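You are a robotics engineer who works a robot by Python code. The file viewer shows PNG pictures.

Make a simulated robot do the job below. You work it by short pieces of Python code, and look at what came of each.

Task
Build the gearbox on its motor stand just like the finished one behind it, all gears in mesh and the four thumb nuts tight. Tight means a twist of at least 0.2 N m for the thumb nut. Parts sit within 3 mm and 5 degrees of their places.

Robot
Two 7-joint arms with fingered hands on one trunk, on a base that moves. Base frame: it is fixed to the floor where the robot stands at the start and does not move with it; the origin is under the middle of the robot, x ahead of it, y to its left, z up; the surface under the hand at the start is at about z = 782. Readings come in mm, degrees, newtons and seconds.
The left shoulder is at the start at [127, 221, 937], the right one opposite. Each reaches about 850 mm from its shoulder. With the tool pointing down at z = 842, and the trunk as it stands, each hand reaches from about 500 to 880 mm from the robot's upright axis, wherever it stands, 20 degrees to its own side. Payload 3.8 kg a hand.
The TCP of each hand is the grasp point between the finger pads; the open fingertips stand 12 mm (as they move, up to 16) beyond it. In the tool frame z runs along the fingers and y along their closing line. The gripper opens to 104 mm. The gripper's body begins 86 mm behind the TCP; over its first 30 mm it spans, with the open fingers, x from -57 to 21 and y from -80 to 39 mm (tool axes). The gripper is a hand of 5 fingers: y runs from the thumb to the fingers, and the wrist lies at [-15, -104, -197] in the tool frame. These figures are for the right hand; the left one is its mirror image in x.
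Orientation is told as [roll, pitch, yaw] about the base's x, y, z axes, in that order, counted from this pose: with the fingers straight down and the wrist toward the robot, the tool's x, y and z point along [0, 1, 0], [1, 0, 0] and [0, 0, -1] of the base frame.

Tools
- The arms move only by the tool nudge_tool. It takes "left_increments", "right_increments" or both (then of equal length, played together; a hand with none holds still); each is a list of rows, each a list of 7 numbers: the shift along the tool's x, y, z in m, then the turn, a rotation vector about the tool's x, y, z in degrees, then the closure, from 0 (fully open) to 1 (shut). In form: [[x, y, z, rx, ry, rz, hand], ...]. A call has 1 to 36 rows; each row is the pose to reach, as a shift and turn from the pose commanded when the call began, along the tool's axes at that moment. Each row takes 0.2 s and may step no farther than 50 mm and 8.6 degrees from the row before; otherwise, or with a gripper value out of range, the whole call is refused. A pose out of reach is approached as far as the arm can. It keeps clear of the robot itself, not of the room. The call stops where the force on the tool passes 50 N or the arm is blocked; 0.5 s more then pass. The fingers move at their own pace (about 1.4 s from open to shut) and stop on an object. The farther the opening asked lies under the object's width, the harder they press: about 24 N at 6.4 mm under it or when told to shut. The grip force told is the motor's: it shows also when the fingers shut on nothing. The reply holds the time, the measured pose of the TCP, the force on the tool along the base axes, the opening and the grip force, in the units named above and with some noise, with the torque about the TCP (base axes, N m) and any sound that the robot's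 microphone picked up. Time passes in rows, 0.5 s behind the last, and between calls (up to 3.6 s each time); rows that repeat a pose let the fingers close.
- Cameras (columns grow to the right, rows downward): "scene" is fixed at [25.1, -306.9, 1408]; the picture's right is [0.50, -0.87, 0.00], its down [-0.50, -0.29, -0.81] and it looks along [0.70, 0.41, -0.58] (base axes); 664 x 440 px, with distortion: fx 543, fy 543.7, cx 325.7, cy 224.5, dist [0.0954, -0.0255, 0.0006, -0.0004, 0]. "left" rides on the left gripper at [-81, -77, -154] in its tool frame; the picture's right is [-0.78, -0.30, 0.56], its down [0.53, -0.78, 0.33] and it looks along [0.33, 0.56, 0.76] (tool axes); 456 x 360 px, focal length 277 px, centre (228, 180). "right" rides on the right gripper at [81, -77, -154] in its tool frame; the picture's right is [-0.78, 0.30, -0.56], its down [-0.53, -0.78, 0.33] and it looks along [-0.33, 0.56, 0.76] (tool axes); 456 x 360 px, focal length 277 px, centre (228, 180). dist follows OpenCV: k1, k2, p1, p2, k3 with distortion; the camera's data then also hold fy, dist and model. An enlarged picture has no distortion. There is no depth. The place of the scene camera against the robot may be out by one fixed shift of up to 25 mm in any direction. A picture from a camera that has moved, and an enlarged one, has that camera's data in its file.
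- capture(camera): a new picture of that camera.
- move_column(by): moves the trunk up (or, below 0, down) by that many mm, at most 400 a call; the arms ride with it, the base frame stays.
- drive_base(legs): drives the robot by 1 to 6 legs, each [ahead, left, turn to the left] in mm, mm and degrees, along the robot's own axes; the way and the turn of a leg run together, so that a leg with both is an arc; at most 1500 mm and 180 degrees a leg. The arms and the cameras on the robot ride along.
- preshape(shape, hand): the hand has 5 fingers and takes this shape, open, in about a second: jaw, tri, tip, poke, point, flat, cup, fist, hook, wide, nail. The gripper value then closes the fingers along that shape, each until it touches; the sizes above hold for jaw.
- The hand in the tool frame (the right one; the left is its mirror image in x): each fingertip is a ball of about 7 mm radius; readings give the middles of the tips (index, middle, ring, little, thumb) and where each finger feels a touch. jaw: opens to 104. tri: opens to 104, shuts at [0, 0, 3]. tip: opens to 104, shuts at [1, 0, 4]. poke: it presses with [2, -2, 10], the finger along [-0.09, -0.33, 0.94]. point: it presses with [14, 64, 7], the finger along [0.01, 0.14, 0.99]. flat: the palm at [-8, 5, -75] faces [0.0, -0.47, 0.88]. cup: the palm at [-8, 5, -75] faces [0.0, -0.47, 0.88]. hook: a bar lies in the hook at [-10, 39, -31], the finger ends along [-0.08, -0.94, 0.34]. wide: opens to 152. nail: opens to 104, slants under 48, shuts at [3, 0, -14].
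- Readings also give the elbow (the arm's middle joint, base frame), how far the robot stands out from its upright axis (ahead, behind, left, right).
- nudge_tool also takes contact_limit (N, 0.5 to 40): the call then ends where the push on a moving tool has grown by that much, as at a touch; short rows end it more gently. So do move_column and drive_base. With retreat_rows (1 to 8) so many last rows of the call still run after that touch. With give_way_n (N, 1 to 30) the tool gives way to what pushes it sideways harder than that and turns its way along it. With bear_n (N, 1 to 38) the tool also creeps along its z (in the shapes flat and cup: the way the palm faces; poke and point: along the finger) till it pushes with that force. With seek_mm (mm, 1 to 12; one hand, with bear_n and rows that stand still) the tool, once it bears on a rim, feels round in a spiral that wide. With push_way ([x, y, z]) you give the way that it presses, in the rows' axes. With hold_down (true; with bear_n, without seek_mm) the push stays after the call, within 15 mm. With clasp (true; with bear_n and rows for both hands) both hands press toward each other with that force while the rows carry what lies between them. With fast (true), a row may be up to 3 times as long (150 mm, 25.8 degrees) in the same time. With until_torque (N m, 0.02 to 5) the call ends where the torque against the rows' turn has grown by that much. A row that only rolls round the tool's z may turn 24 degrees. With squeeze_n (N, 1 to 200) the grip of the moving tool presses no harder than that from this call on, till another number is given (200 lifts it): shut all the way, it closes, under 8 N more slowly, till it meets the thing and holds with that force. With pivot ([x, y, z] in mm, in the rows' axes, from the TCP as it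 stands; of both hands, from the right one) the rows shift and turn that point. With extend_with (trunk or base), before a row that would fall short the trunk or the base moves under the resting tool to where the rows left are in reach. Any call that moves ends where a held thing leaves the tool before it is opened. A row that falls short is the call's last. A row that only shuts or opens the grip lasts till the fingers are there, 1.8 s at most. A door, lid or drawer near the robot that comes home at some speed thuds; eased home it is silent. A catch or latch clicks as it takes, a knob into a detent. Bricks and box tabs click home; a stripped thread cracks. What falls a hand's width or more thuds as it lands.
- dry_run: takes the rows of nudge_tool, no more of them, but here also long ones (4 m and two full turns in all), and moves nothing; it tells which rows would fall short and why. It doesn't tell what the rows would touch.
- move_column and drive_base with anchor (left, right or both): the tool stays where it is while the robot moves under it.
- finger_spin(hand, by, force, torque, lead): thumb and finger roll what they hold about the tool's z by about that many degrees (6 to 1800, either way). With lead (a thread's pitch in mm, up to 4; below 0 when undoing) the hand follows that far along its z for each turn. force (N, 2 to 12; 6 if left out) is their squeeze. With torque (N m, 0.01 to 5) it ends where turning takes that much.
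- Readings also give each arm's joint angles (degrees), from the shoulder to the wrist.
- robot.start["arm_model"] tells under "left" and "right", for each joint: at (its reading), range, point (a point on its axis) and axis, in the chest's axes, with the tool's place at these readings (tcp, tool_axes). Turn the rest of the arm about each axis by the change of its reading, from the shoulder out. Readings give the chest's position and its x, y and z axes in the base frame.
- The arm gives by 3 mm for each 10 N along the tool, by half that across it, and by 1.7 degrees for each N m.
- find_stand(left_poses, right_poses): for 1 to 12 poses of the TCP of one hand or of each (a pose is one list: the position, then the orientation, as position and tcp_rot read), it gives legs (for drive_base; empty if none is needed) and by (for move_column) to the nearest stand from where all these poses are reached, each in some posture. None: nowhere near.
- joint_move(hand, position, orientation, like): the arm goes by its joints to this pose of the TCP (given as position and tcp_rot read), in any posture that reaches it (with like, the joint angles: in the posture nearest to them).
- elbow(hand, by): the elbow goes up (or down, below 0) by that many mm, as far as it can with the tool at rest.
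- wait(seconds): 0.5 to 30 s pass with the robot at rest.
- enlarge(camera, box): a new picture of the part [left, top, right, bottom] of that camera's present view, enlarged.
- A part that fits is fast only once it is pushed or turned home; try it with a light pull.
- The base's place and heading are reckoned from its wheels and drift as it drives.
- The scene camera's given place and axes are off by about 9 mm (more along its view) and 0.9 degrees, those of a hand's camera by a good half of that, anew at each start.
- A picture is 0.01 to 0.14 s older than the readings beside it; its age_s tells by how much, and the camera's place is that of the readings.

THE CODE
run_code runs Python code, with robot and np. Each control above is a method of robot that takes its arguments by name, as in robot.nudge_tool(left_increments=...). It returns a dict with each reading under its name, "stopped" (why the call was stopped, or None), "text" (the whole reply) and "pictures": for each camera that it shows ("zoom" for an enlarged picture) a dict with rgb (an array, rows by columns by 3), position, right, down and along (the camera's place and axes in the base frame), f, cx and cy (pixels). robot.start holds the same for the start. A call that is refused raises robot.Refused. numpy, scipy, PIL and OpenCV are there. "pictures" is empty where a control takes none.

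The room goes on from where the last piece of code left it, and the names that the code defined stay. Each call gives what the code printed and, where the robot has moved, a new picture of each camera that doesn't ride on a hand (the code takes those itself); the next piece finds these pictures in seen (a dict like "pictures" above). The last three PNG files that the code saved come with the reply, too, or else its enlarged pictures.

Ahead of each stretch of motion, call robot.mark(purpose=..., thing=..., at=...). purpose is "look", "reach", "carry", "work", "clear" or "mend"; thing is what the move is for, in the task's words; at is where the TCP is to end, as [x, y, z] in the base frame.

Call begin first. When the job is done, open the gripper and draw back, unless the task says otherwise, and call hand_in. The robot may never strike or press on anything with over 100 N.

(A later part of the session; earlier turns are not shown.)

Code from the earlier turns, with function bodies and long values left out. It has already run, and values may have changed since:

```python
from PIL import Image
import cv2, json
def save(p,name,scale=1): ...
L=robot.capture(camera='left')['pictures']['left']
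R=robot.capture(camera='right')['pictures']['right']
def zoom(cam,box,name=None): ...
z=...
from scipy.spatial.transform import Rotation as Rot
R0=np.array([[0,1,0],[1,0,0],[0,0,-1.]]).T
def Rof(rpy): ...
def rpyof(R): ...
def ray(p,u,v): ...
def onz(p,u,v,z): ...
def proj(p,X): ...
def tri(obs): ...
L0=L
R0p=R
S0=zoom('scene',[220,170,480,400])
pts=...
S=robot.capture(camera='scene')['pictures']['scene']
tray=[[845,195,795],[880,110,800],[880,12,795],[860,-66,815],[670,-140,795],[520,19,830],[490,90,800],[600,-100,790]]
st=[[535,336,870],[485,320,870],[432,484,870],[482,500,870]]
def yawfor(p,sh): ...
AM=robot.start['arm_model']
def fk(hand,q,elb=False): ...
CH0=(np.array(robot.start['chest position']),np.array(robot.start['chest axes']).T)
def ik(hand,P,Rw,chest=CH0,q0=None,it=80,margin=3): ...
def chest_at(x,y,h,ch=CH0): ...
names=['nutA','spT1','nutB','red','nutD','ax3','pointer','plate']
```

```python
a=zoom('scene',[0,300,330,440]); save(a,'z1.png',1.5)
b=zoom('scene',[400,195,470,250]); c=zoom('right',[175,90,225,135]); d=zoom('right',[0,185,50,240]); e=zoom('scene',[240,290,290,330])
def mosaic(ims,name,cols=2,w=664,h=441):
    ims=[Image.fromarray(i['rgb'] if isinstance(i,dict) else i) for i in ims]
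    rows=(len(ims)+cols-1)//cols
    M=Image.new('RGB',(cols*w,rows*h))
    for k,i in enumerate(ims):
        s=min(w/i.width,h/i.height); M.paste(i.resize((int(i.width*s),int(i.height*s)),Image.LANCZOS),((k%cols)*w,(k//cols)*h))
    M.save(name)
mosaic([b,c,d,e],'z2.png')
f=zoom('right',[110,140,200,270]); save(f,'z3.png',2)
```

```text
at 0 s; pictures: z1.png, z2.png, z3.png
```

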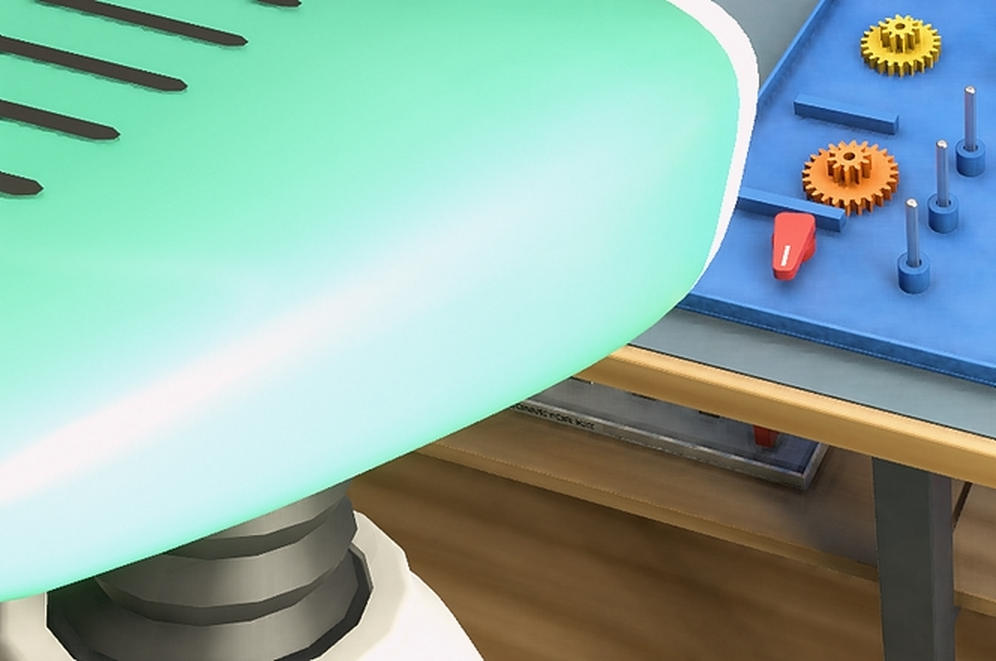

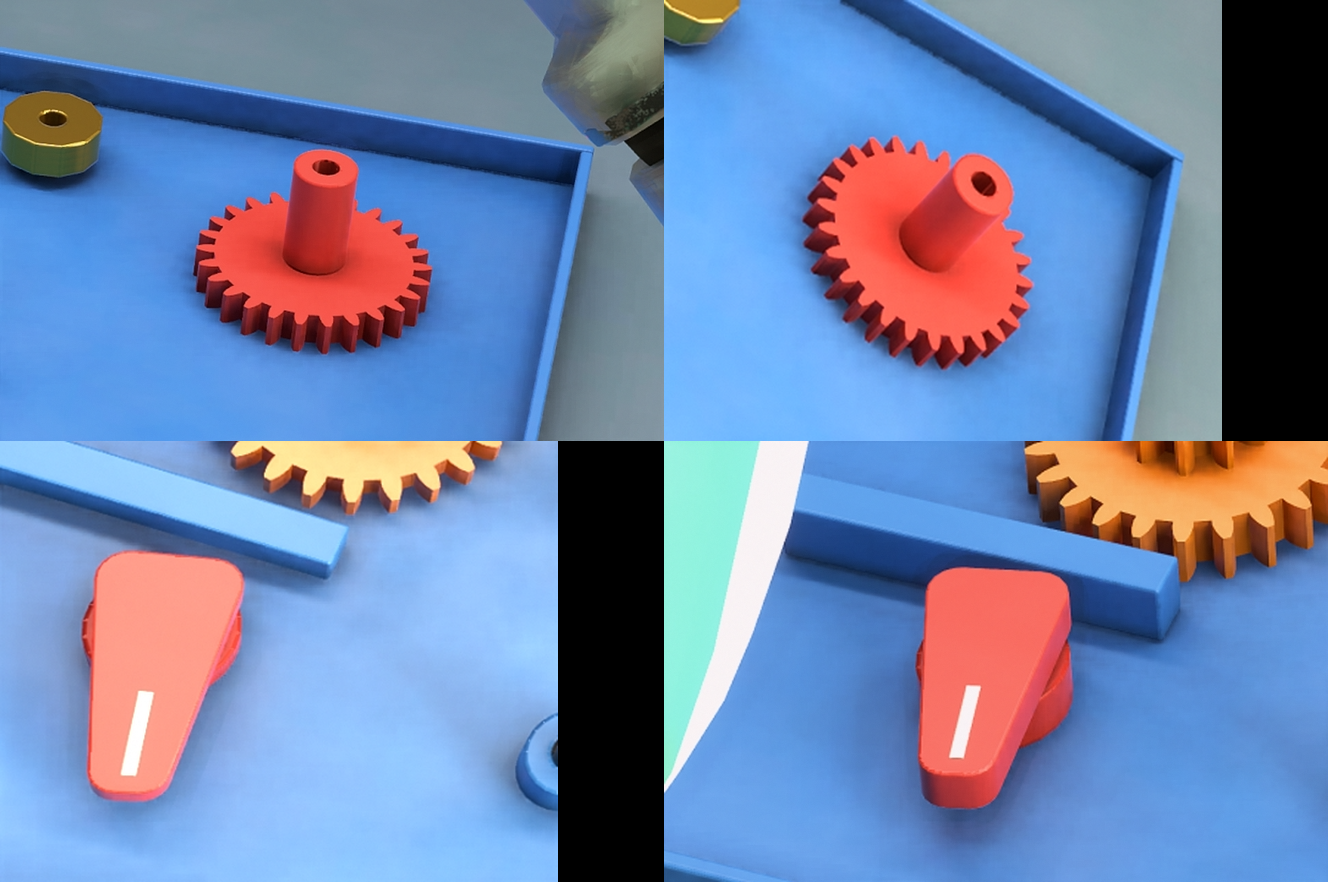

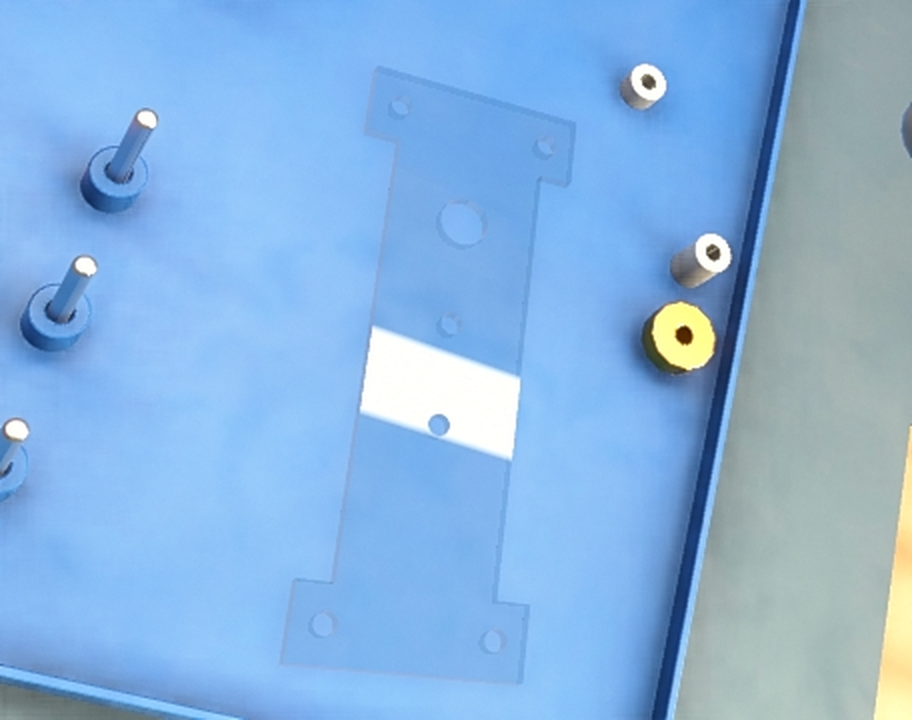

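```python
print('leg',[onz(S,u,v,745) for u,v in [(291,381),(315,386)]])
print('shelf',[[onz(S,u,v,zz) for u,v in [(140,379),(290,420)]] for zz in (150,250)])
def swivel_set(hand,P,Rw,ch,q0=None):
    q,e=ik(hand,P,Rw,ch,q0,it=60,margin=0)
    if e>1: return []
    out=[q]
    for sgn in(1,-1):
        qq=q.copy(); prev=None
        for k in range(25):
            p,A,pts,axs=fk(hand,qq); J=np.r_[np.cross(axs,p-pts).T,200*axs.T]
            n=np.linalg.svd(J)[2][-1]
            if prev is None: n=n*sgn*np.sign(n[2])
            elif n@prev<0: n=-n
            prev=n
            q2,e=ik(hand,P,Rw,ch,qq+n*10,it=6,margin=0)
            if e>1 or np.linalg.norm(q2-qq)<2: break
            qq=q2; out.append(qq)
    return out
def best(hand,P,yaw,ch,q0=None):
    rg=np.array(AM[hand]['range']); b=None
    for q in swivel_set(hand,P,Rof([0,0,yaw]),ch,q0):
        el=ch[1]@fk(hand,q)[2][3]+ch[0]
        m=min((q-rg[:,0]).min(),(rg[:,1]-q).min())
        if el[2]>900 and (b is None or m>b[0]): b=(round(m),q.round(),el.round())
    return b
b=np.radians(12); U=np.array([np.cos(b),np.sin(b)]); V=np.array([-np.sin(b),np.cos(b)])
tests=[('nutA',[845,195,795],20),('spT1',[880,110,800],17),('nutB',[880,12,795],10),('red',[860,-66,815],0),('nutD',[670,-140,795],10),('ax3',[520,19,830],10),('ax3hi',[520,19,920],10),('ptr',[490,90,800],10),('ptr-70',[490,90,800],-70),('ptr110',[490,90,800],110),('plate',[620,-90,790],102),('platehi',[620,-90,930],102),('st1',[485,320,870],17),('st1hi',[485,320,960],17),('st2',[432,484,870],17),('st2hi',[432,484,960],17),('st3',[482,500,870],17)]
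import time
for (u,v,th) in [(30,126,30),(30,100,40)]:
    xy=u*U+v*V; ch=chest_at(xy[0],xy[1],12+th); print(u,v,th,xy,'shoulder',ch[1]@np.array([39.6,-221,0])+ch[0])
    for nm,p,yw in tests: print('   ',nm,best('right',p,yw,ch,[100,60,-60,90,-90,80,-60]))
```

```text
leg [array([456.2,   1.4, 745. ]), array([466.3, -34.2, 745. ])]
shelf [[array([641.4, 651.9, 150. ]), array([738. , 212.6, 150. ])], [array([592.4, 575.7, 250. ]), array([681.3, 171.3, 250. ])]]
30 126 30 [  3.1 129.5] shoulder [247.6  52.2 936.5]
    nutA (24, array([ 145.,   72., -121.,   79., -100.,   58., -148.]), array([508., -76., 983.]))
    spT1 (13, array([ 145.,   77., -118.,   71.,  -96.,   59., -159.]), array([499., -96., 972.]))
    nutB (10, array([ 147.,   87., -115.,   71., -101.,   62., -162.]), array([ 474., -135.,  949.]))
    red (16, array([  54.,  103.,  -31.,   74.,  -93.,   58., -156.]), array([ 438., -164.,  995.]))
    nutD (0, array([ 114.,  137.,  -80.,  112.,  -91.,   61., -172.]), array([ 251., -241.,  945.]))
    ax3 None
    ax3hi (2, array([ 124.,  131.,  -49.,  142.,  -81.,   97., -138.]), array([ 274., -240.,  927.]))
    ptr None
    ptr-70 None
    ptr110 None
    plate None
    platehi None
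    st1 (9, array([ 157.,   59., -106.,  135.,  -97.,   95.,  -84.]), array([ 505.,  -33., 1050.]))
    st1hi (10, array([158.,  55., -92., 124., -89., 105., -92.]), array([ 501.,  -21., 1065.]))
    st2 (20, array([ 146.,   23., -100.,  107.,  -97.,   95.,  -76.]), array([ 486.,  146., 1080.]))
    st2hi (13, array([157.,  21., -99.,  97., -87.,  98., -84.]), array([ 459.,  135., 1122.]))
    st3 (24, array([ 145.,   25., -102.,  100., -100.,   91.,  -83.]), array([ 492.,  143., 1071.]))
30 100 40 [  8.6 104.1] shoulder [262.7  70.4 936.5]
    nutA (23, array([ 142.,   88., -109.,   85., -108.,   66., -149.]), array([515., -79., 945.]))
    spT1 (14, array([  40.,  102.,  -19.,   76.,  -91.,   55., -158.]), array([498., -96., 994.]))
    nutB (10, array([  66.,  108.,  -49.,   75.,  -86.,   52., -162.]), array([ 469., -129., 1001.]))
    red (15, array([  84.,  114.,  -62.,   78.,  -91.,   57., -157.]), array([ 436., -159.,  997.]))
    nutD None
    ax3 None
    ax3hi (0, array([ 124.,  147.,  -46.,  143.,  -78.,   96., -142.]), array([ 259., -223.,  920.]))
    ptr None
    ptr-70 None
    ptr110 None
    plate None
    platehi None
    st1 (5, array([ 138.,   71.,  -85.,  139., -101.,  109.,  -84.]), array([541.,  -6., 989.]))
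    st1hi (5, array([165.,  65., -98., 128., -88., 110., -90.]), array([ 523.,   -6., 1050.]))
    st2 (17, array([ 153.,   33., -108.,  112.,  -94.,   94.,  -72.]), array([ 498.,  153., 1092.]))
    st2hi (13, array([ 157.,   31., -100.,  102.,  -89.,  102.,  -81.]), array([ 485.,  149., 1112.]))
    st3 (20, array([ 150.,   35., -108.,  105.,  -98.,   92.,  -80.]), array([ 509.,  149., 1076.]))
at 0 s; pictures: none, as the robot has not moved
```

```python
def rodr(a,t):
    K=np.array([[0,-a[2],a[1]],[a[2],0,-a[0]],[-a[1],a[0],0]]); return np.eye(3)+np.sin(t)*K+(1-np.cos(t))*K@K
_AM={h:(np.array(AM[h]['axis'])/np.linalg.norm(AM[h]['axis'],axis=1)[:,None],np.array(AM[h]['point']),np.array(AM[h]['at']),np.array(AM[h]['tcp']),np.array(AM[h]['tool_axes']).T) for h in AM}
def fk(hand,q):
    ax,pt,at,tcp,ta=_AM[hand]; Rr=np.eye(3); t=np.zeros(3); pts=[]; axs=[]
    for i in range(7):
        a=ax[i];p=pt[i]
        pts.append(Rr@p+t); axs.append(Rr@a)
        Ri=rodr(a,np.radians(q[i]-at[i]))
        t=Rr@(p-Ri@p)+t; Rr=Rr@Ri
    return (Rr@tcp+t,Rr@ta,np.array(pts),np.array(axs))
def best(hand,P,yaw,ch,seeds=([100,60,-60,90,-90,80,-60],[30,70,-10,90,-90,40,-120],[60,40,-40,90,-60,60,0])):
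    rg=np.array(AM[hand]['range']); b=None
    for s in seeds:
      for q in swivel_set(hand,P,Rof([0,0,yaw]),ch,s):
        el=ch[1]@fk(hand,q)[2][3]+ch[0]
        m=min((q-rg[:,0]).min(),(rg[:,1]-q).min())
        if el[2]>920 and (b is None or m>b[0]): b=(round(m),q.round().tolist(),el.round().tolist())
      if b and b[0]>8: break
    return b
for dz,tilt,cx in [(300,24.5,93.9),(300,0,0)]:
  c0=(np.array([cx-3.3,0,952.9+dz]),Rot.from_euler('y',tilt,degrees=True).as_matrix())
  for (u,v,th) in [(50,110,30)]:
    xy=u*U+v*V; ch=chest_at(xy[0],xy[1],12+th,c0); print(dz,tilt,u,v,th,xy,'shoulder',ch[1]@np.array([39.6,-221,0])+ch[0])
    for nm,p,yw in tests: print('   ',nm,best('right',p,yw,ch))
```

```text
300 24.5 50 110 30 [ 26. 118.] shoulder [ 270.5   40.7 1236.5]
    nutA (40, [93.0, 62.0, -103.0, 67.0, -124.0, 28.0, -124.0], [545.0, -39.0, 1171.0])
    spT1 (31, [96.0, 66.0, -109.0, 60.0, -105.0, 21.0, -141.0], [541.0, -59.0, 1181.0])
    nutB (28, [99.0, 73.0, -119.0, 59.0, -96.0, 16.0, -144.0], [528.0, -93.0, 1193.0])
    red (41, [90.0, 85.0, -106.0, 68.0, -110.0, 20.0, -130.0], [497.0, -143.0, 1207.0])
    nutD (16, [107.0, 119.0, -131.0, 101.0, -148.0, 11.0, -117.0], [356.0, -240.0, 1233.0])
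    ax3 None
    ax3hi None
    ptr None
    ptr-70 (16, [89.0, 70.0, -114.0, 128.0, -128.0, 98.0, 3.0], [529.0, -82.0, 1172.0])
    ptr110 (10, [-13.0, 116.0, -31.0, 120.0, -150.0, -19.0, -162.0], [517.0, -101.0, 1311.0])
    plate (13, [-26.0, 112.0, -37.0, 80.0, -148.0, -55.0, -159.0], [521.0, -108.0, 1276.0])
    platehi (15, [2.0, 131.0, -63.0, 95.0, -149.0, -63.0, -154.0], [487.0, -85.0, 1390.0])
    st1 (13, [109.0, 49.0, -119.0, 131.0, -150.0, 85.0, -59.0], [562.0, 29.0, 1202.0])
    st1hi (5, [94.0, 56.0, -87.0, 139.0, -144.0, 100.0, -75.0], [552.0, -11.0, 1172.0])
    st2 (30, [111.0, 14.0, -115.0, 102.0, -132.0, 85.0, -56.0], [515.0, 200.0, 1206.0])
    st2hi (30, [126.0, 15.0, -114.0, 108.0, -119.0, 85.0, -57.0], [517.0, 194.0, 1283.0])
    st3 (32, [111.0, 16.0, -114.0, 95.0, -132.0, 79.0, -63.0], [522.0, 190.0, 1208.0])
300 0 50 110 30 [ 26. 118.] shoulder [ 203.3  -19.7 1252.9]
    nutA None
    spT1 None
    nutB None
    red (19, [55.0, 64.0, -87.0, 38.0, -94.0, 26.0, -153.0], [466.0, -117.0, 1166.0])
    nutD (11, [84.0, 102.0, -132.0, 92.0, -153.0, 14.0, -100.0], [369.0, -262.0, 1237.0])
    ax3 None
    ax3hi (1, [126.0, 141.0, -146.0, 143.0, -157.0, 70.0, -130.0], [217.0, -273.0, 1105.0])
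    ptr None
    ptr-70 (23, [77.0, 57.0, -121.0, 110.0, -118.0, 92.0, -3.0], [486.0, -75.0, 1197.0])
    ptr110 (38, [57.0, 87.0, -102.0, 106.0, -53.0, 30.0, 94.0], [423.0, -212.0, 1223.0])
    plate (60, [32.0, 86.0, -81.0, 66.0, -22.0, 55.0, 59.0], [419.0, -215.0, 1214.0])
    platehi (17, [-37.0, 129.0, -44.0, 84.0, -147.0, -62.0, -145.0], [452.0, -118.0, 1375.0])
    st1 (22, [92.0, 40.0, -125.0, 112.0, -141.0, 72.0, -62.0], [494.0, 17.0, 1243.0])
    st1hi (24, [78.0, 50.0, -94.0, 120.0, -140.0, 88.0, -80.0], [493.0, -34.0, 1207.0])
    st2 (32, [84.0, 9.0, -115.0, 80.0, -130.0, 74.0, -68.0], [432.0, 160.0, 1213.0])
    st2hi (35, [94.0, 13.0, -111.0, 88.0, -122.0, 80.0, -71.0], [445.0, 147.0, 1264.0])
    st3 (32, [84.0, 9.0, -114.0, 70.0, -128.0, 68.0, -76.0], [430.0, 161.0, 1209.0])
at 0 s; pictures: none, as the robot has not moved
```

```python
robot.mark(purpose="reach",thing="gearbox parts (working height of the trunk)",at=[490,-68,1100])
r=robot.move_column(by=200,anchor='both'); print(r['text'])
```

```text
clock: 3.8
left_position: [467.0, 295.5, 1038.8]
left_tcp_rot: [0.0, 0.1, 0.0]
left_force: [0.8, 0.1, -0.3]
left_moment: [0.0, -0.03, 0.01]
left_gripper_width: 103.9
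left_gripper_force: 0.0
left_shape: jaw
left_fingertips: [[-6.2, 57.8, 2.6], [11.4, 58.9, 3.8], [28.0, 60.3, -0.7], [43.0, 56.9, -19.5], [-0.2, -60.1, 1.7]]
left_joint angles: [84.6, 82.9, -65.4, 125.3, 71.1, -73.9, 43.9]
left_elbow: [108.5, 507.5, 1171.7]
right_position: [490.7, -68.3, 1098.6]
right_tcp_rot: [0.0, 0.2, 0.0]
right_force: [-0.1, -1.0, 0.2]
right_moment: [0.01, -0.01, 0.0]
right_gripper_width: 103.7
right_gripper_force: 0.0
right_shape: jaw
right_fingertips: [[5.5, 58.4, 3.3], [-11.4, 59.4, 3.6], [-27.5, 59.8, 0.4], [-43.1, 57.1, -18.5], [-0.5, -59.0, 2.3]]
right_joint angles: [111.0, 40.4, -83.9, 113.6, -109.1, 88.9, -107.5]
right_elbow: [276.5, -389.8, 1236.1]
trunk travel left (down, up): [-250.0, 206.0]
robot x, y, heading: [-3.3, 0.1, -0.0]
stands out: [567.0, 316.0, 577.0, 450.0]
chest position: [4.7, -0.5, 1176.7]
chest axes: [[0.9933, 0.0, -0.1153], [0.0, 1.0, -0.0001], [0.1153, 0.0001, 0.9933]]
at 4 s; pictures: scene
```

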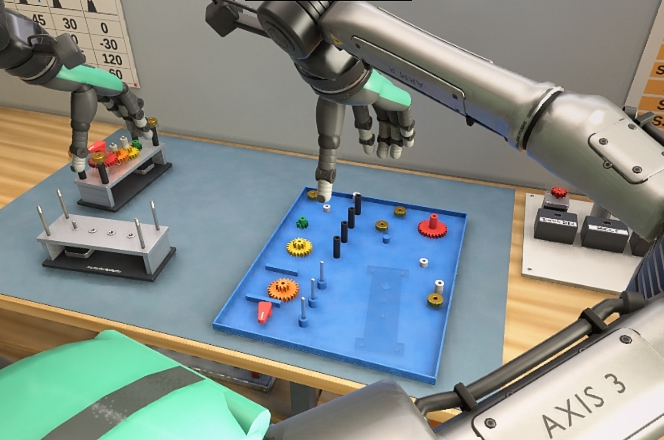

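```python
CH1=(np.array(r['chest position']),np.array(r['chest axes']).T)
Sst=zoom('scene',[25,180,185,290]); save(Sst,'z1.png',2)
Sst2=zoom('scene',[60,205,145,255]); save(Sst2,'z2.png',2)
print({a:b for a,b in Sst.items() if a!='rgb'});print({a:b for a,b in Sst2.items() if a!='rgb'})
```

```text
{'position': array([  25.1, -306.9, 1408. ]), 'right': array([ 0.5, -0.9,  0. ]), 'down': array([-0.5, -0.3, -0.8]), 'along': array([ 0.7,  0.4, -0.6]), 'f': 2193.8, 'cx': 1205.7, 'cy': 178.2, 'age_s': 0.035}
{'position': array([  25.1, -306.9, 1408. ]), 'right': array([ 0.5, -0.9,  0. ]), 'down': array([-0.5, -0.3, -0.8]), 'along': array([ 0.7,  0.4, -0.6]), 'f': 4426.1, 'cx': 2120.9, 'cy': 176.2, 'age_s': 0.035}
at 4 s; pictures: z1.png, z2.png
```

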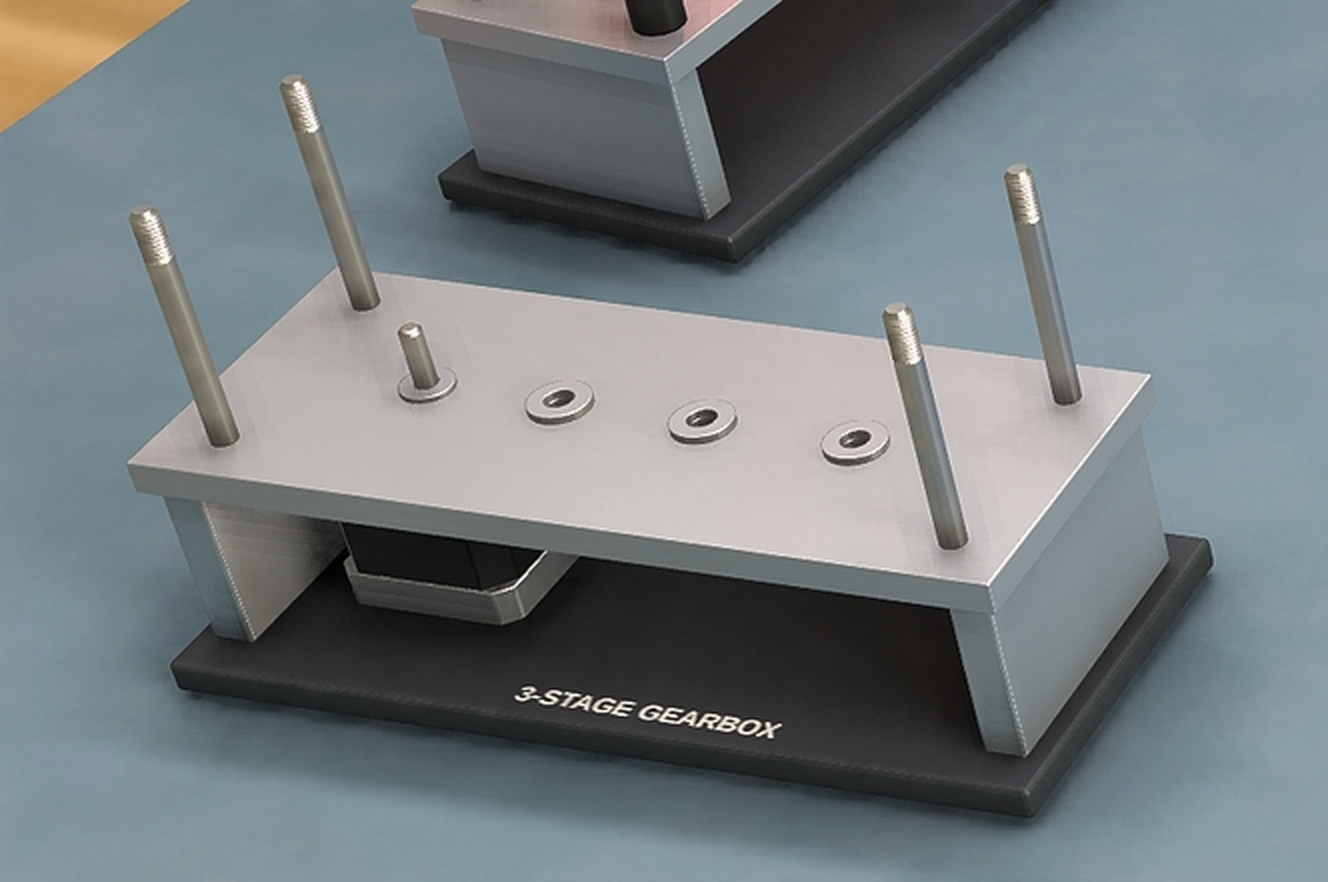

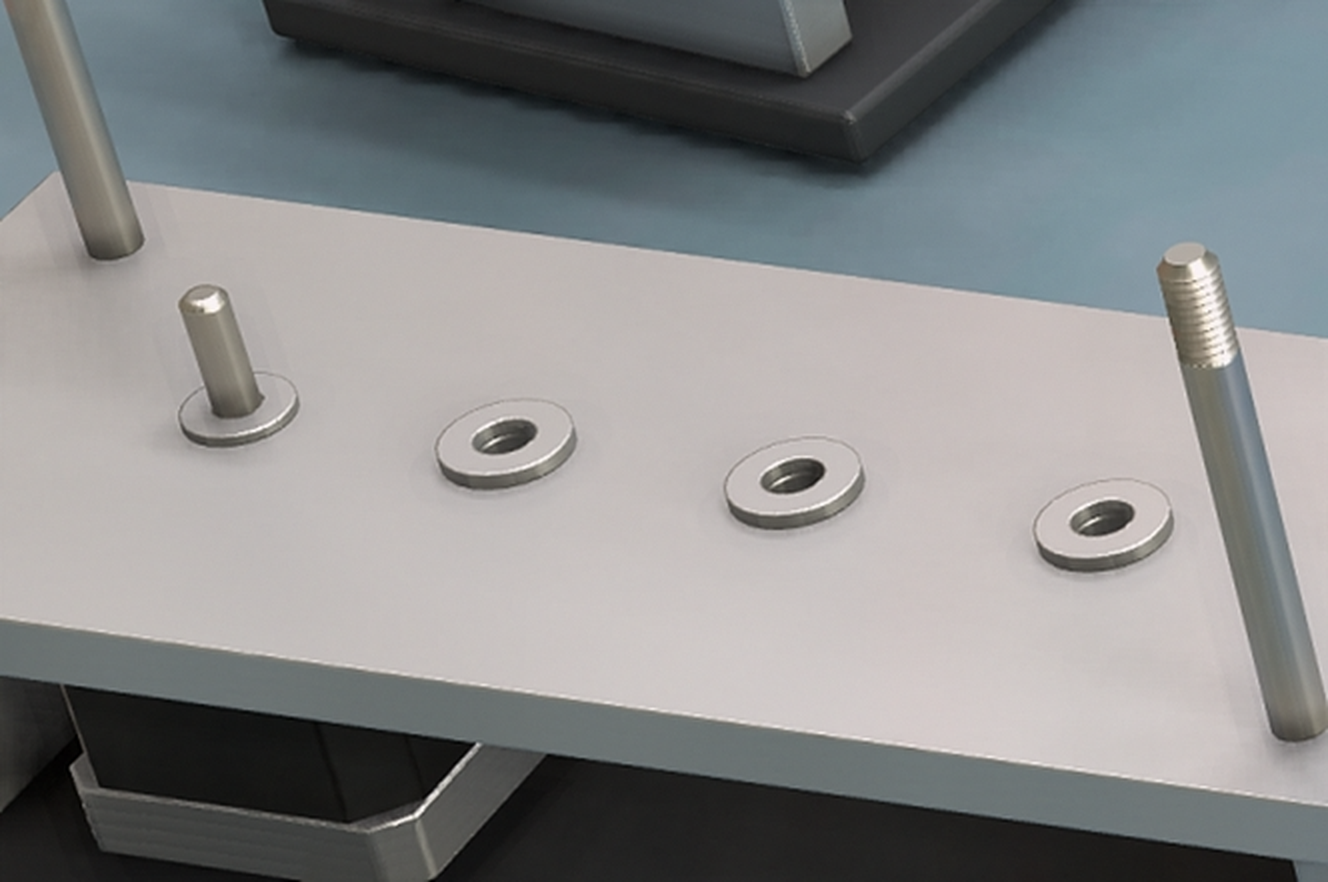

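```python
def ikm(hand,P,yaw,ch,seeds,margin=8):
    for s in seeds:
        q,e=ik(hand,P,Rof([0,0,yaw]),ch,s,it=45,margin=margin)
        if e<1:
            el=ch[1]@fk(hand,q)[2][3]+ch[0]
            if el[2]>950: return q
    return None
T=[('nutA',[845,195,795],[15,30]),('spT1',[880,110,800],[15,30]),('nutB',[880,12,795],[0,15]),('red',[860,-66,815],[0,15]),('nutD',[670,-140,795],[-15,15]),('ax3',[520,19,830],[15,-15]),('ax3hi',[520,19,920],[15,-15]),('ptr',[490,90,800],[15,-20]),('plate',[620,-90,790],[102]),('platehi',[620,-90,930],[102]),('st1',[485,320,870],[17]),('st1hi',[485,320,960],[17]),('st2',[432,484,870],[17]),('st3hi',[482,500,960],[17])]
seedsR=[[80,60,-90,100,-110,50,-100],[40,80,-80,80,-30,50,40]]
t0=time.time()
for u in (100,140,180):
  for v in (100,170,240):
    for th in (0,15,30):
        xy=u*U+v*V; ch=chest_at(xy[0],xy[1],12+th,CH1)
        bad=[]
        for nm,p,yws in T:
            ok=[y for y in yws if ikm('right',p,y,ch,seedsR) is not None]
            if not ok: bad.append(nm)
            elif yws[0] not in ok: bad.append(nm+'~')
        print(u,v,th,xy,bad)
print(time.time()-t0)
```

```text
100 100 0 [ 77.  118.6] ['nutA', 'spT1', 'nutB', 'ax3hi', 'st2', 'st3hi']
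100 100 15 [ 77.  118.6] ['ax3', 'ax3hi', 'ptr~']
100 100 30 [ 77.  118.6] ['ax3', 'ax3hi', 'ptr']
100 170 0 [ 62.5 187.1] ['nutA', 'spT1', 'nutB', 'red', 'ax3hi']
100 170 15 [ 62.5 187.1] ['ax3', 'ax3hi', 'ptr']
100 170 30 [ 62.5 187.1] ['ax3', 'ax3hi', 'ptr', 'st1', 'st1hi']
100 240 0 [ 47.9 255.5] ['nutA', 'spT1', 'nutB', 'red']
100 240 15 [ 47.9 255.5] ['nutB', 'red~', 'ax3hi', 'ptr', 'st1hi']
100 240 30 [ 47.9 255.5] ['spT1~', 'ax3', 'ax3hi', 'ptr', 'st1', 'st1hi']
140 100 0 [116.1 126.9] ['ax3', 'ax3hi', 'ptr~', 'st2', 'st3hi']
140 100 15 [116.1 126.9] ['ax3', 'ax3hi', 'ptr']
140 100 30 [116.1 126.9] ['ax3', 'ax3hi', 'ptr']
140 170 0 [101.6 195.4] ['spT1', 'ax3', 'ax3hi', 'ptr~']
140 170 15 [101.6 195.4] ['ax3', 'ax3hi', 'ptr']
140 170 30 [101.6 195.4] ['ax3', 'ax3hi', 'ptr', 'st1', 'st1hi']
140 240 0 [ 87.  263.9] ['spT1', 'nutB', 'red', 'ax3hi', 'ptr']
140 240 15 [ 87.  263.9] ['ax3', 'ax3hi', 'ptr', 'st1', 'st1hi']
140 240 30 [ 87.  263.9] ['ax3', 'ax3hi', 'ptr', 'st1', 'st1hi']
180 100 0 [155.3 135.2] ['ax3', 'ax3hi', 'ptr~', 'st2', 'st3hi']
180 100 15 [155.3 135.2] ['ax3', 'ax3hi', 'ptr']
180 100 30 [155.3 135.2] ['ax3', 'ax3hi', 'ptr', 'st1hi']
180 170 0 [140.7 203.7] ['ax3', 'ax3hi', 'ptr']
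180 170 15 [140.7 203.7] ['ax3', 'ax3hi', 'ptr', 'st1hi']
180 170 30 [140.7 203.7] ['ax3', 'ax3hi', 'ptr', 'st1', 'st1hi']
180 240 0 [126.2 272.2] ['ax3', 'ax3hi', 'ptr', 'st1hi']
180 240 15 [126.2 272.2] ['ax3', 'ax3hi', 'ptr', 'st1', 'st1hi']
180 240 30 [126.2 272.2] ['ax3', 'ax3hi', 'ptr', 'st1', 'st1hi']
6.3363378047943115
at 4 s; pictures: none, as the robot has not moved
```

```python
for (u,v,th) in [(100,110,12),(90,130,17)]:
    xy=u*U+v*V; ch=chest_at(xy[0],xy[1],12+th,CH1); print(u,v,th,xy,'shoulder',ch[1]@np.array([39.6,-221,0])+ch[0])
    for nm,p,_ in T+[('orange',[567,88,810],0),('ax1',[610,38,830],0),('st3',[482,500,900],0),('st2hi',[432,484,960],0)]:
        ok={y:ikm('right',p,y,ch,seedsR[:1],margin=5) for y in range(-90,121,15)}
        ys=[y for y in ok if ok[y] is not None]
        yb=min(ys,key=lambda y:abs(y-15)) if ys else None
        print('  ',nm,ys,yb,ok[yb].round() if ys else None)
```

```text
100 110 12 [ 74.9 128.4] shoulder [ 208.3  -54.7 1172.2]
   nutA [-15, 0, 15] 15 [  81.   23.  -94.   38. -115.   40. -142.]
   spT1 [-15, 0, 15] 15 [  80.   28.  -90.   31. -103.   37. -160.]
   nutB [-30, -15, 0, 15] 15 [  79.   42.  -93.   41.  -95.   34. -167.]
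   red [-60, -45, -30, -15, 0] 0 [  80.   56.  -93.   58. -113.   39. -139.]
   nutD [-90, -75, -60, -45, -30, -15, 0, 15, 45, 60, 75, 90] 15 [  74.   95.  -99.  105. -126.   27. -137.]
   ax3 [-90, -75, -60, -45, -30, 45, 60, 75, 90] 45 [  75.   98. -101.  136. -137.   34. -141.]
   ax3hi [-90, -75, -60, 75] 75 [  -5.  142.  -24.  133. -150.  -18. -116.]
   ptr [-90, -75, -60, -45, -30, -15, 0, 45, 60] 0 [  86.   63. -119.  138. -159.   83.  -65.]
   plate [-90, -75, -60, -45, -30, -15, 0, 15, 30, 45, 60, 75, 90, 105, 120] 15 [  73.   96. -101.  118. -145.   33. -116.]
   platehi [-90, -75, -60, -45, -30, -15, 0, 15, 30, 60, 75, 90] 15 [  86.  107.  -90.  128. -117.   50. -139.]
   st1 [-90, -75, -60, -45, -30, -15, 0, 15, 30, 45, 60, 75] 15 [  86.   24.  -98.  113. -140.   89.  -78.]
   st1hi [-90, -75, -60, -45, -30, -15, 0, 15, 30, 45, 60, 75] 15 [  96.   25.  -92.  116. -128.   95.  -81.]
   st2 [0, 15, 30, 45, 60, 75, 90] 15 [  87.  -10.  -98.   77. -135.   88.  -79.]
   st3hi [0, 15, 30, 45, 60, 75] 15 [  97.  -10.  -93.   70. -126.   87.  -89.]
   orange [-90, -75, -60, -45, -30, -15, 0, 15, 30, 45, 60] 15 [  77.   72. -101.  128. -154.   63.  -94.]
   ax1 [-90, -75, -60, -45, -30, -15, 0, 15, 30, 45] 15 [  79.   81.  -99.  125. -146.   55. -105.]
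   st3 [0, 15, 30, 45, 60, 75] 15 [  90.  -11.  -96.   68. -131.   83.  -87.]
   st2hi [0, 15, 30, 45, 60, 75, 90] 15 [  96.   -9.  -92.   80. -126.   93.  -82.]
90 130 17 [ 61.  145.9] shoulder [ 209.8  -24.9 1172.2]
   nutA [-30, -15, 0, 15] 15 [  80.   34.  -94.   46. -115.   40. -140.]
   spT1 [-30, -15, 0, 15] 15 [  79.   39.  -90.   37. -102.   36. -159.]
   nutB [-45, -30, -15, 0] 0 [  78.   50.  -93.   46. -111.   38. -140.]
   red [-60, -45, -30, -15, 0] 0 [  79.   64.  -93.   58. -109.   37. -143.]
   nutD [-90, -75, -60, -45, -30, -15, 0, 15, 45, 60, 75, 90] 15 [  72.  101. -100.  103. -120.   22. -142.]
   ax3 [-90, -75, -60, -45, 45, 60, 75, 90, 105, 120] 45 [  72.  107. -101.  136. -133.   28. -146.]
   ax3hi [-90, -75, -60, 60, 75, 90] 60 [   5.  142.  -39.  138. -131.  -11. -128.]
   ptr [-90, -75, -60, -45, -30, -15, 45, 60, 75] -15 [  72.   70. -105.  138. -157.   92.  -57.]
   plate [-90, -75, -60, -45, -30, -15, 0, 15, 30, 45, 60, 75, 90, 105, 120] 15 [  72.  103. -103.  116. -143.   28. -118.]
   platehi [-90, -75, -60, -45, -30, -15, 0, 15, 60, 75, 90, 105] 15 [  85.  116.  -90.  126. -113.   46. -145.]
   st1 [-90, -75, -60, -45, -30, -15, 0, 15, 30, 45, 60, 75] 15 [  86.   35.  -98.  119. -141.   89.  -77.]
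   st1hi [-90, -75, -60, -45, -30, -15, 0, 15, 30, 45, 60, 75] 15 [  96.   36.  -92.  122. -128.   95.  -81.]
   st2 [-30, -15, 0, 15, 30, 45, 60, 75, 90] 15 [  87.    1.  -98.   86. -135.   90.  -77.]
   st3hi [-30, -15, 0, 15, 30, 45, 60, 75] 15 [  97.    1.  -93.   80. -126.   89.  -86.]
   orange [-90, -75, -60, -45, -30, -15, 0, 15, 30, 45] 15 [  75.   83. -101.  130. -155.   59.  -94.]
   ax1 [-90, -75, -60, -45, -30, -15, 0, 15, 30, 45, 60, 75, 90, 105] 15 [  78.   91.  -99.  126. -145.   50. -107.]
   st3 [-15, 0, 15, 30, 45, 60, 75] 15 [  91.    1.  -96.   78. -131.   85.  -84.]
   st2hi [-30, -15, 0, 15, 30, 45, 60, 75, 90] 15 [  97.    1.  -92.   89. -126.   95.  -79.]
at 4 s; pictures: none, as the robot has not moved
```

```python
def chest_h(by):
    t=24.54-0.0896*by
    return (np.array([-24-3.3+284*np.sin(np.radians(t)),0,952.9+by+284*(np.cos(np.radians(t))-0.9097)]),Rot.from_euler('y',t,degrees=True).as_matrix())
seedsR=[[80,60,-90,100,-110,50,-100],[110,60,-100,100,-110,60,-100]]
def ikm(hand,P,yaw,ch,seeds,margin=8):
    for s in seeds:
        q,e=ik(hand,P,Rof([0,0,yaw]),ch,s,it=45,margin=margin)
        if e<1:
            el=ch[1]@fk(hand,q)[2][3]+ch[0]
            if el[2]>930: return q
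    return None
for (u,v,th) in [(45,130,17)]:
  for by in (200,80):
    xy=u*U+v*V; ch=chest_at(xy[0],xy[1],12+th,chest_h(by)); print(by,u,v,th,xy,'shoulder',ch[1]@np.array([39.6,-221,0])+ch[0])
    for nm,p,_ in T+[('orange',[567,88,810],0),('green',[745,160,800],0),('spS1',[820,150,790],0),('ax1',[610,38,830],0),('st3',[482,500,900],0),('st2hi',[432,484,960],0)]:
        ok={y:ikm('right',p,y,ch,seedsR,margin=5) for y in range(-90,121,15)}
        ys=[y for y in ok if ok[y] is not None]
        yb=min(ys,key=lambda y:abs(y-15)) if ys else None
        print('  ',nm,ys,yb,ok[yb].round() if ys else None)
```

```text
200 45 130 17 [ 17.  136.5] shoulder [ 166.2  -33.5 1172.1]
   nutA [] None None
   spT1 [] None None
   nutB [] None None
   red [-30, -15, 0] 0 [  78.   49.  -89.   32.  -97.   37. -162.]
   nutD [-90, -75, -60, -45, -30, -15, 0, 15, 45, 60, 75] 15 [  74.   94.  -99.   94. -111.   23. -150.]
   ax3 [-90, -75, -60, -45, -30, -15, 0, 15, 30, 45, 60, 75, 90, 105] 15 [  75.   97. -100.  135. -152.   51. -102.]
   ax3hi [-90, -75, -60, -45, -30, 30, 45, 60, 75, 90] 30 [  85.  107.  -91.  139. -122.   49. -138.]
   ptr [-90, -75, -60, -45, -30, -15, 0, 30, 45, 60] 0 [  74.   75. -103.  134. -158.   76.  -74.]
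   plate [-90, -75, -60, -45, -30, -15, 0, 15, 30, 45, 60, 75, 90, 105] 15 [  73.   97. -100.  108. -135.   28. -125.]
   platehi [-90, -75, -60, -45, -30, -15, 0, 15, 60, 75, 90, 105, 120] 15 [  86.  108.  -89.  118. -111.   47. -147.]
   st1 [-90, -75, -60, -45, -30, -15, 0, 15, 30, 45, 60, 75] 15 [  87.   35.  -98.  112. -139.   84.  -82.]
   st1hi [-90, -75, -60, -45, -30, -15, 0, 15, 30, 45, 60, 75] 15 [  96.   37.  -92.  115. -128.   90.  -87.]
   st2 [-30, -15, 0, 15, 30, 45, 60, 75] 15 [  88.    1.  -98.   79. -134.   84.  -82.]
   st3hi [-15, 0, 15, 30, 45, 60, 75] 15 [  97.    1.  -93.   71. -126.   84.  -93.]
   orange [-90, -75, -60, -45, -30, -15, 0, 15, 30, 45] 15 [  77.   78. -100.  122. -149.   56.  -99.]
   green [-60, -45, -30, -15, 0, 15, 30] 15 [  81.   49.  -96.   73. -127.   44. -123.]
   spS1 [-15, 0, 15] 15 [  79.   35.  -92.   40. -109.   37. -149.]
   ax1 [-90, -75, -60, -45, -30, -15, 0, 15, 30, 45] 15 [  79.   85.  -97.  117. -140.   48. -112.]
   st3 [-15, 0, 15, 30, 45, 60, 75] 15 [  91.    0.  -96.   69. -130.   80.  -90.]
   st2hi [-30, -15, 0, 15, 30, 45, 60, 75] 15 [  97.    3.  -93.   83. -126.   90.  -85.]
80 45 130 17 [ 17.  136.5] shoulder [ 210.4   -9.  1033.8]
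   nutA [-45, -30, -15, 0, 15, 30] 15 [ 101.   45.  -86.   62. -116.   56. -142.]
   spT1 [-45, -30, -15, 0, 15] 15 [ 100.   50.  -83.   54. -108.   53. -157.]
   nutB [-60, -45, -30, -15, 0, 15] 15 [ 102.   61.  -89.   57.  -98.   49. -167.]
   red [-75, -60, -45, -30, -15, 0] 0 [  98.   72.  -81.   67. -110.   56. -150.]
   nutD [-90, -75, -60, -45, -30, -15, 0, 15, 45, 60, 75, 90, 105, 120] 15 [  90.  114.  -85.  110.  -97.   41. -164.]
   ax3 [] None None
   ax3hi [] None None
   ptr [-90, -75, -60] -60 [ 130.   60. -121.  137. -101.  110.  -17.]
   plate [-90, -75, -60, -45, -30, -15, 0, 15, 45, 60, 75, 90, 105] 15 [  88.  118.  -85.  125. -109.   42. -147.]
   platehi [-90, -75, -60, -45, -30, -15, 0, 15] 15 [ 103.  117.  -70.  123.  -93.   68. -157.]
   st1 [-90, -75, -60, -45, -30, -15, 0, 15, 30, 45, 60, 75] 15 [ 107.   39.  -84.  125. -124.  101.  -84.]
   st1hi [-90, -75, -60, -45, -30, -15, 0, 15, 30, 45, 60, 75] 15 [ 117.   37.  -77.  121. -112.  106.  -89.]
   st2 [-30, -15, 0, 15, 30, 45, 60, 75, 90] 15 [ 109.    4.  -86.   93. -125.  101.  -82.]
   st3hi [-30, -15, 0, 15, 30, 45, 60, 75] 15 [ 119.    3.  -82.   80. -118.   99.  -94.]
   orange [-90, -75, -60, -45, -30, -15, 30, 45] 30 [  95.   99.  -84.  139. -120.   57. -131.]
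   green [-90, -75, -60, -45, -30, -15, 0, 15, 30] 15 [  99.   64.  -86.   97. -123.   63. -126.]
   spS1 [-60, -45, -30, -15, 0, 15, 30] 15 [  99.   56.  -86.   75. -117.   57. -139.]
   ax1 [-90, -75, -60, -45, -30, -15, 0, 15, 30] 15 [  97.  101.  -82.  133. -119.   63. -126.]
   st3 [-30, -15, 0, 15, 30, 45, 60, 75] 15 [ 113.    4.  -86.   83. -122.   97.  -90.]
   st2hi [-30, -15, 0, 15, 30, 45, 60, 75, 90] 15 [ 119.    3.  -81.   89. -116.  105.  -86.]
at 4 s; pictures: none, as the robot has not moved
```

```python
def zat(cam,X,half=None,mm=None,p=None):
    """enlarged picture centred on world point X"""
    p=p or robot.capture(camera=cam)['pictures'][cam]
    W,H=(664,440) if cam=='scene' else (456,360)
    u,v=proj(p,X)
    if cam=='scene':
        x,y=(u-p['cx'])/p['f'],(v-p['cy'])/p['f']; r2=x*x+y*y; k=1+0.0954*r2-0.0255*r2*r2
        u,v=p['cx']+p['f']*x*k,p['cy']+p['f']*y*k
    hw=half or W/12; hh=hw*H/W
    u=min(max(u,hw),W-hw); v=min(max(v,hh),H-hh)
    return robot.enlarge(camera=cam,box=[int(round(u-hw)),int(round(v-hh)),int(round(u+hw)),int(round(v+hh))])['pictures']['zoom']
sp=dict(spS1=[808,144,802],spT1=[864,107,808],spS2=[743,-87,802],spT2=[690,-133,808])
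ZS={k:zat('scene',X,half=30) for k,X in sp.items()}
mosaic(list(ZS.values()),'z1.png')
for k,z in ZS.items(): print(k,z['f'],z['cx'],z['cy'])
Smodel=zoom('scene',[75,115,165,190])
Stray=[zoom('scene',b) for b in ([240,250,350,335],[275,180,385,265],[365,190,475,265],[350,250,465,365])]
```

```text
spS1 5984.8 328.4 401.7
spT1 6013.7 7.9 519.0
spS2 5996.8 -727.1 -203.1
spT2 6070.3 -905.4 -479.6
at 4 s; pictures: z1.png
```

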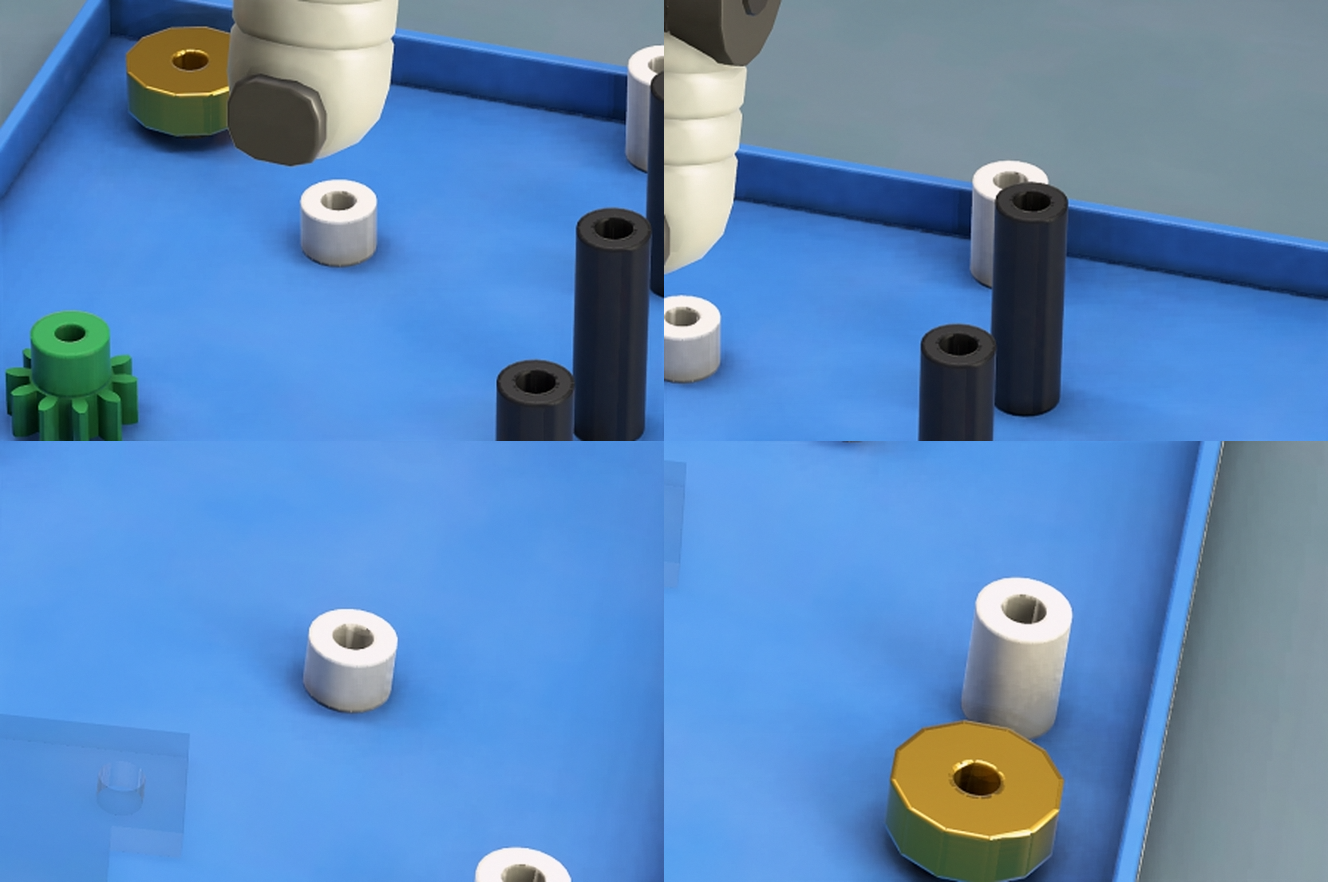

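```python
robot.mark(purpose="reach",thing="gearbox parts (working stand between tray and motor stand)",at=[473,318,1099])
r=robot.drive_base(legs=[[49,133,29]]); print(r['text'])
r=robot.preshape(shape='tip',hand='right'); print(r['text'])
Rp=robot.capture(camera='right')['pictures']['right']; save(Rp,'R.png',2)
Lp=robot.capture(camera='left')['pictures']['left']; save(Lp,'L.png',2)
```

```text
clock: 6.0
left_position: [289.0, 619.9, 1040.3]
left_tcp_rot: [0.0, 0.1, 27.8]
left_force: [-0.1, 0.7, -0.3]
left_moment: [-0.03, 0.02, 0.01]
left_gripper_width: 103.9
left_gripper_force: 0.0
left_shape: jaw
left_fingertips: [[-6.2, 57.8, 2.6], [11.4, 58.9, 3.8], [28.0, 60.3, -0.7], [43.0, 56.9, -19.5], [-0.2, -60.1, 1.7]]
left_joint angles: [84.7, 82.9, -65.3, 125.3, 71.2, -74.0, 43.8]
left_elbow: [-126.7, 636.9, 1169.3]
right_position: [481.7, 305.6, 1100.5]
right_tcp_rot: [0.0, -0.1, 27.8]
right_force: [-0.3, 0.8, 0.3]
right_moment: [-0.04, 0.04, -0.04]
right_gripper_width: 103.7
right_gripper_force: 0.0
right_shape: jaw
right_fingertips: [[5.5, 58.4, 3.3], [-11.4, 59.4, 3.6], [-27.5, 59.8, 0.4], [-43.1, 57.1, -18.5], [-0.5, -59.0, 2.3]]
right_joint angles: [111.1, 40.5, -83.8, 113.7, -109.0, 88.9, -107.5]
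right_elbow: [436.9, -77.3, 1231.4]
trunk travel left (down, up): [-248.0, 208.0]
robot x, y, heading: [16.9, 137.9, 27.9]
stands out: [566.0, 385.0, 578.0, 450.0]
chest position: [17.4, 140.8, 1176.2]
chest axes: [[0.8793, 0.4621, -0.115], [-0.4653, 0.8852, -0.001], [0.1013, 0.0544, 0.9934]]
clock: 6.9
left_position: [290.4, 617.7, 1041.4]
left_tcp_rot: [0.1, 0.0, 27.7]
left_force: [-0.2, 0.5, 0.1]
left_moment: [-0.01, 0.01, -0.02]
left_gripper_width: 103.9
left_gripper_force: 0.1
left_shape: jaw
left_fingertips: [[-6.2, 57.8, 2.6], [11.4, 58.9, 3.8], [28.0, 60.3, -0.7], [43.0, 56.9, -19.5], [-0.2, -60.1, 1.7]]
left_joint angles: [84.7, 82.9, -65.3, 125.3, 71.2, -74.0, 43.8]
left_elbow: [-126.7, 636.9, 1169.3]
right_position: [480.6, 303.6, 1102.0]
right_tcp_rot: [0.1, -0.1, 27.8]
right_force: [0.4, 0.3, 1.0]
right_moment: [0.03, -0.01, -0.02]
right_gripper_width: 103.0
right_gripper_force: 0.0
right_shape: tip
right_fingertips: [[1.1, 58.2, 3.6], [-9.2, -3.6, -42.7], [-25.2, -8.1, -49.2], [-36.2, -10.1, -55.0], [-0.5, -59.0, 2.3]]
right_joint angles: [111.1, 40.4, -83.8, 113.7, -109.0, 89.0, -107.5]
right_elbow: [441.0, -77.5, 1233.0]
trunk travel left (down, up): [-248.0, 208.0]
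robot x, y, heading: [16.9, 137.6, 27.9]
stands out: [557.0, 385.0, 577.0, 451.0]
chest position: [18.0, 140.7, 1175.8]
chest axes: [[0.8795, 0.4618, -0.1147], [-0.4648, 0.8854, 0.0], [0.1016, 0.0533, 0.9934]]
at 7 s; pictures: scene, R.png, L.png
```

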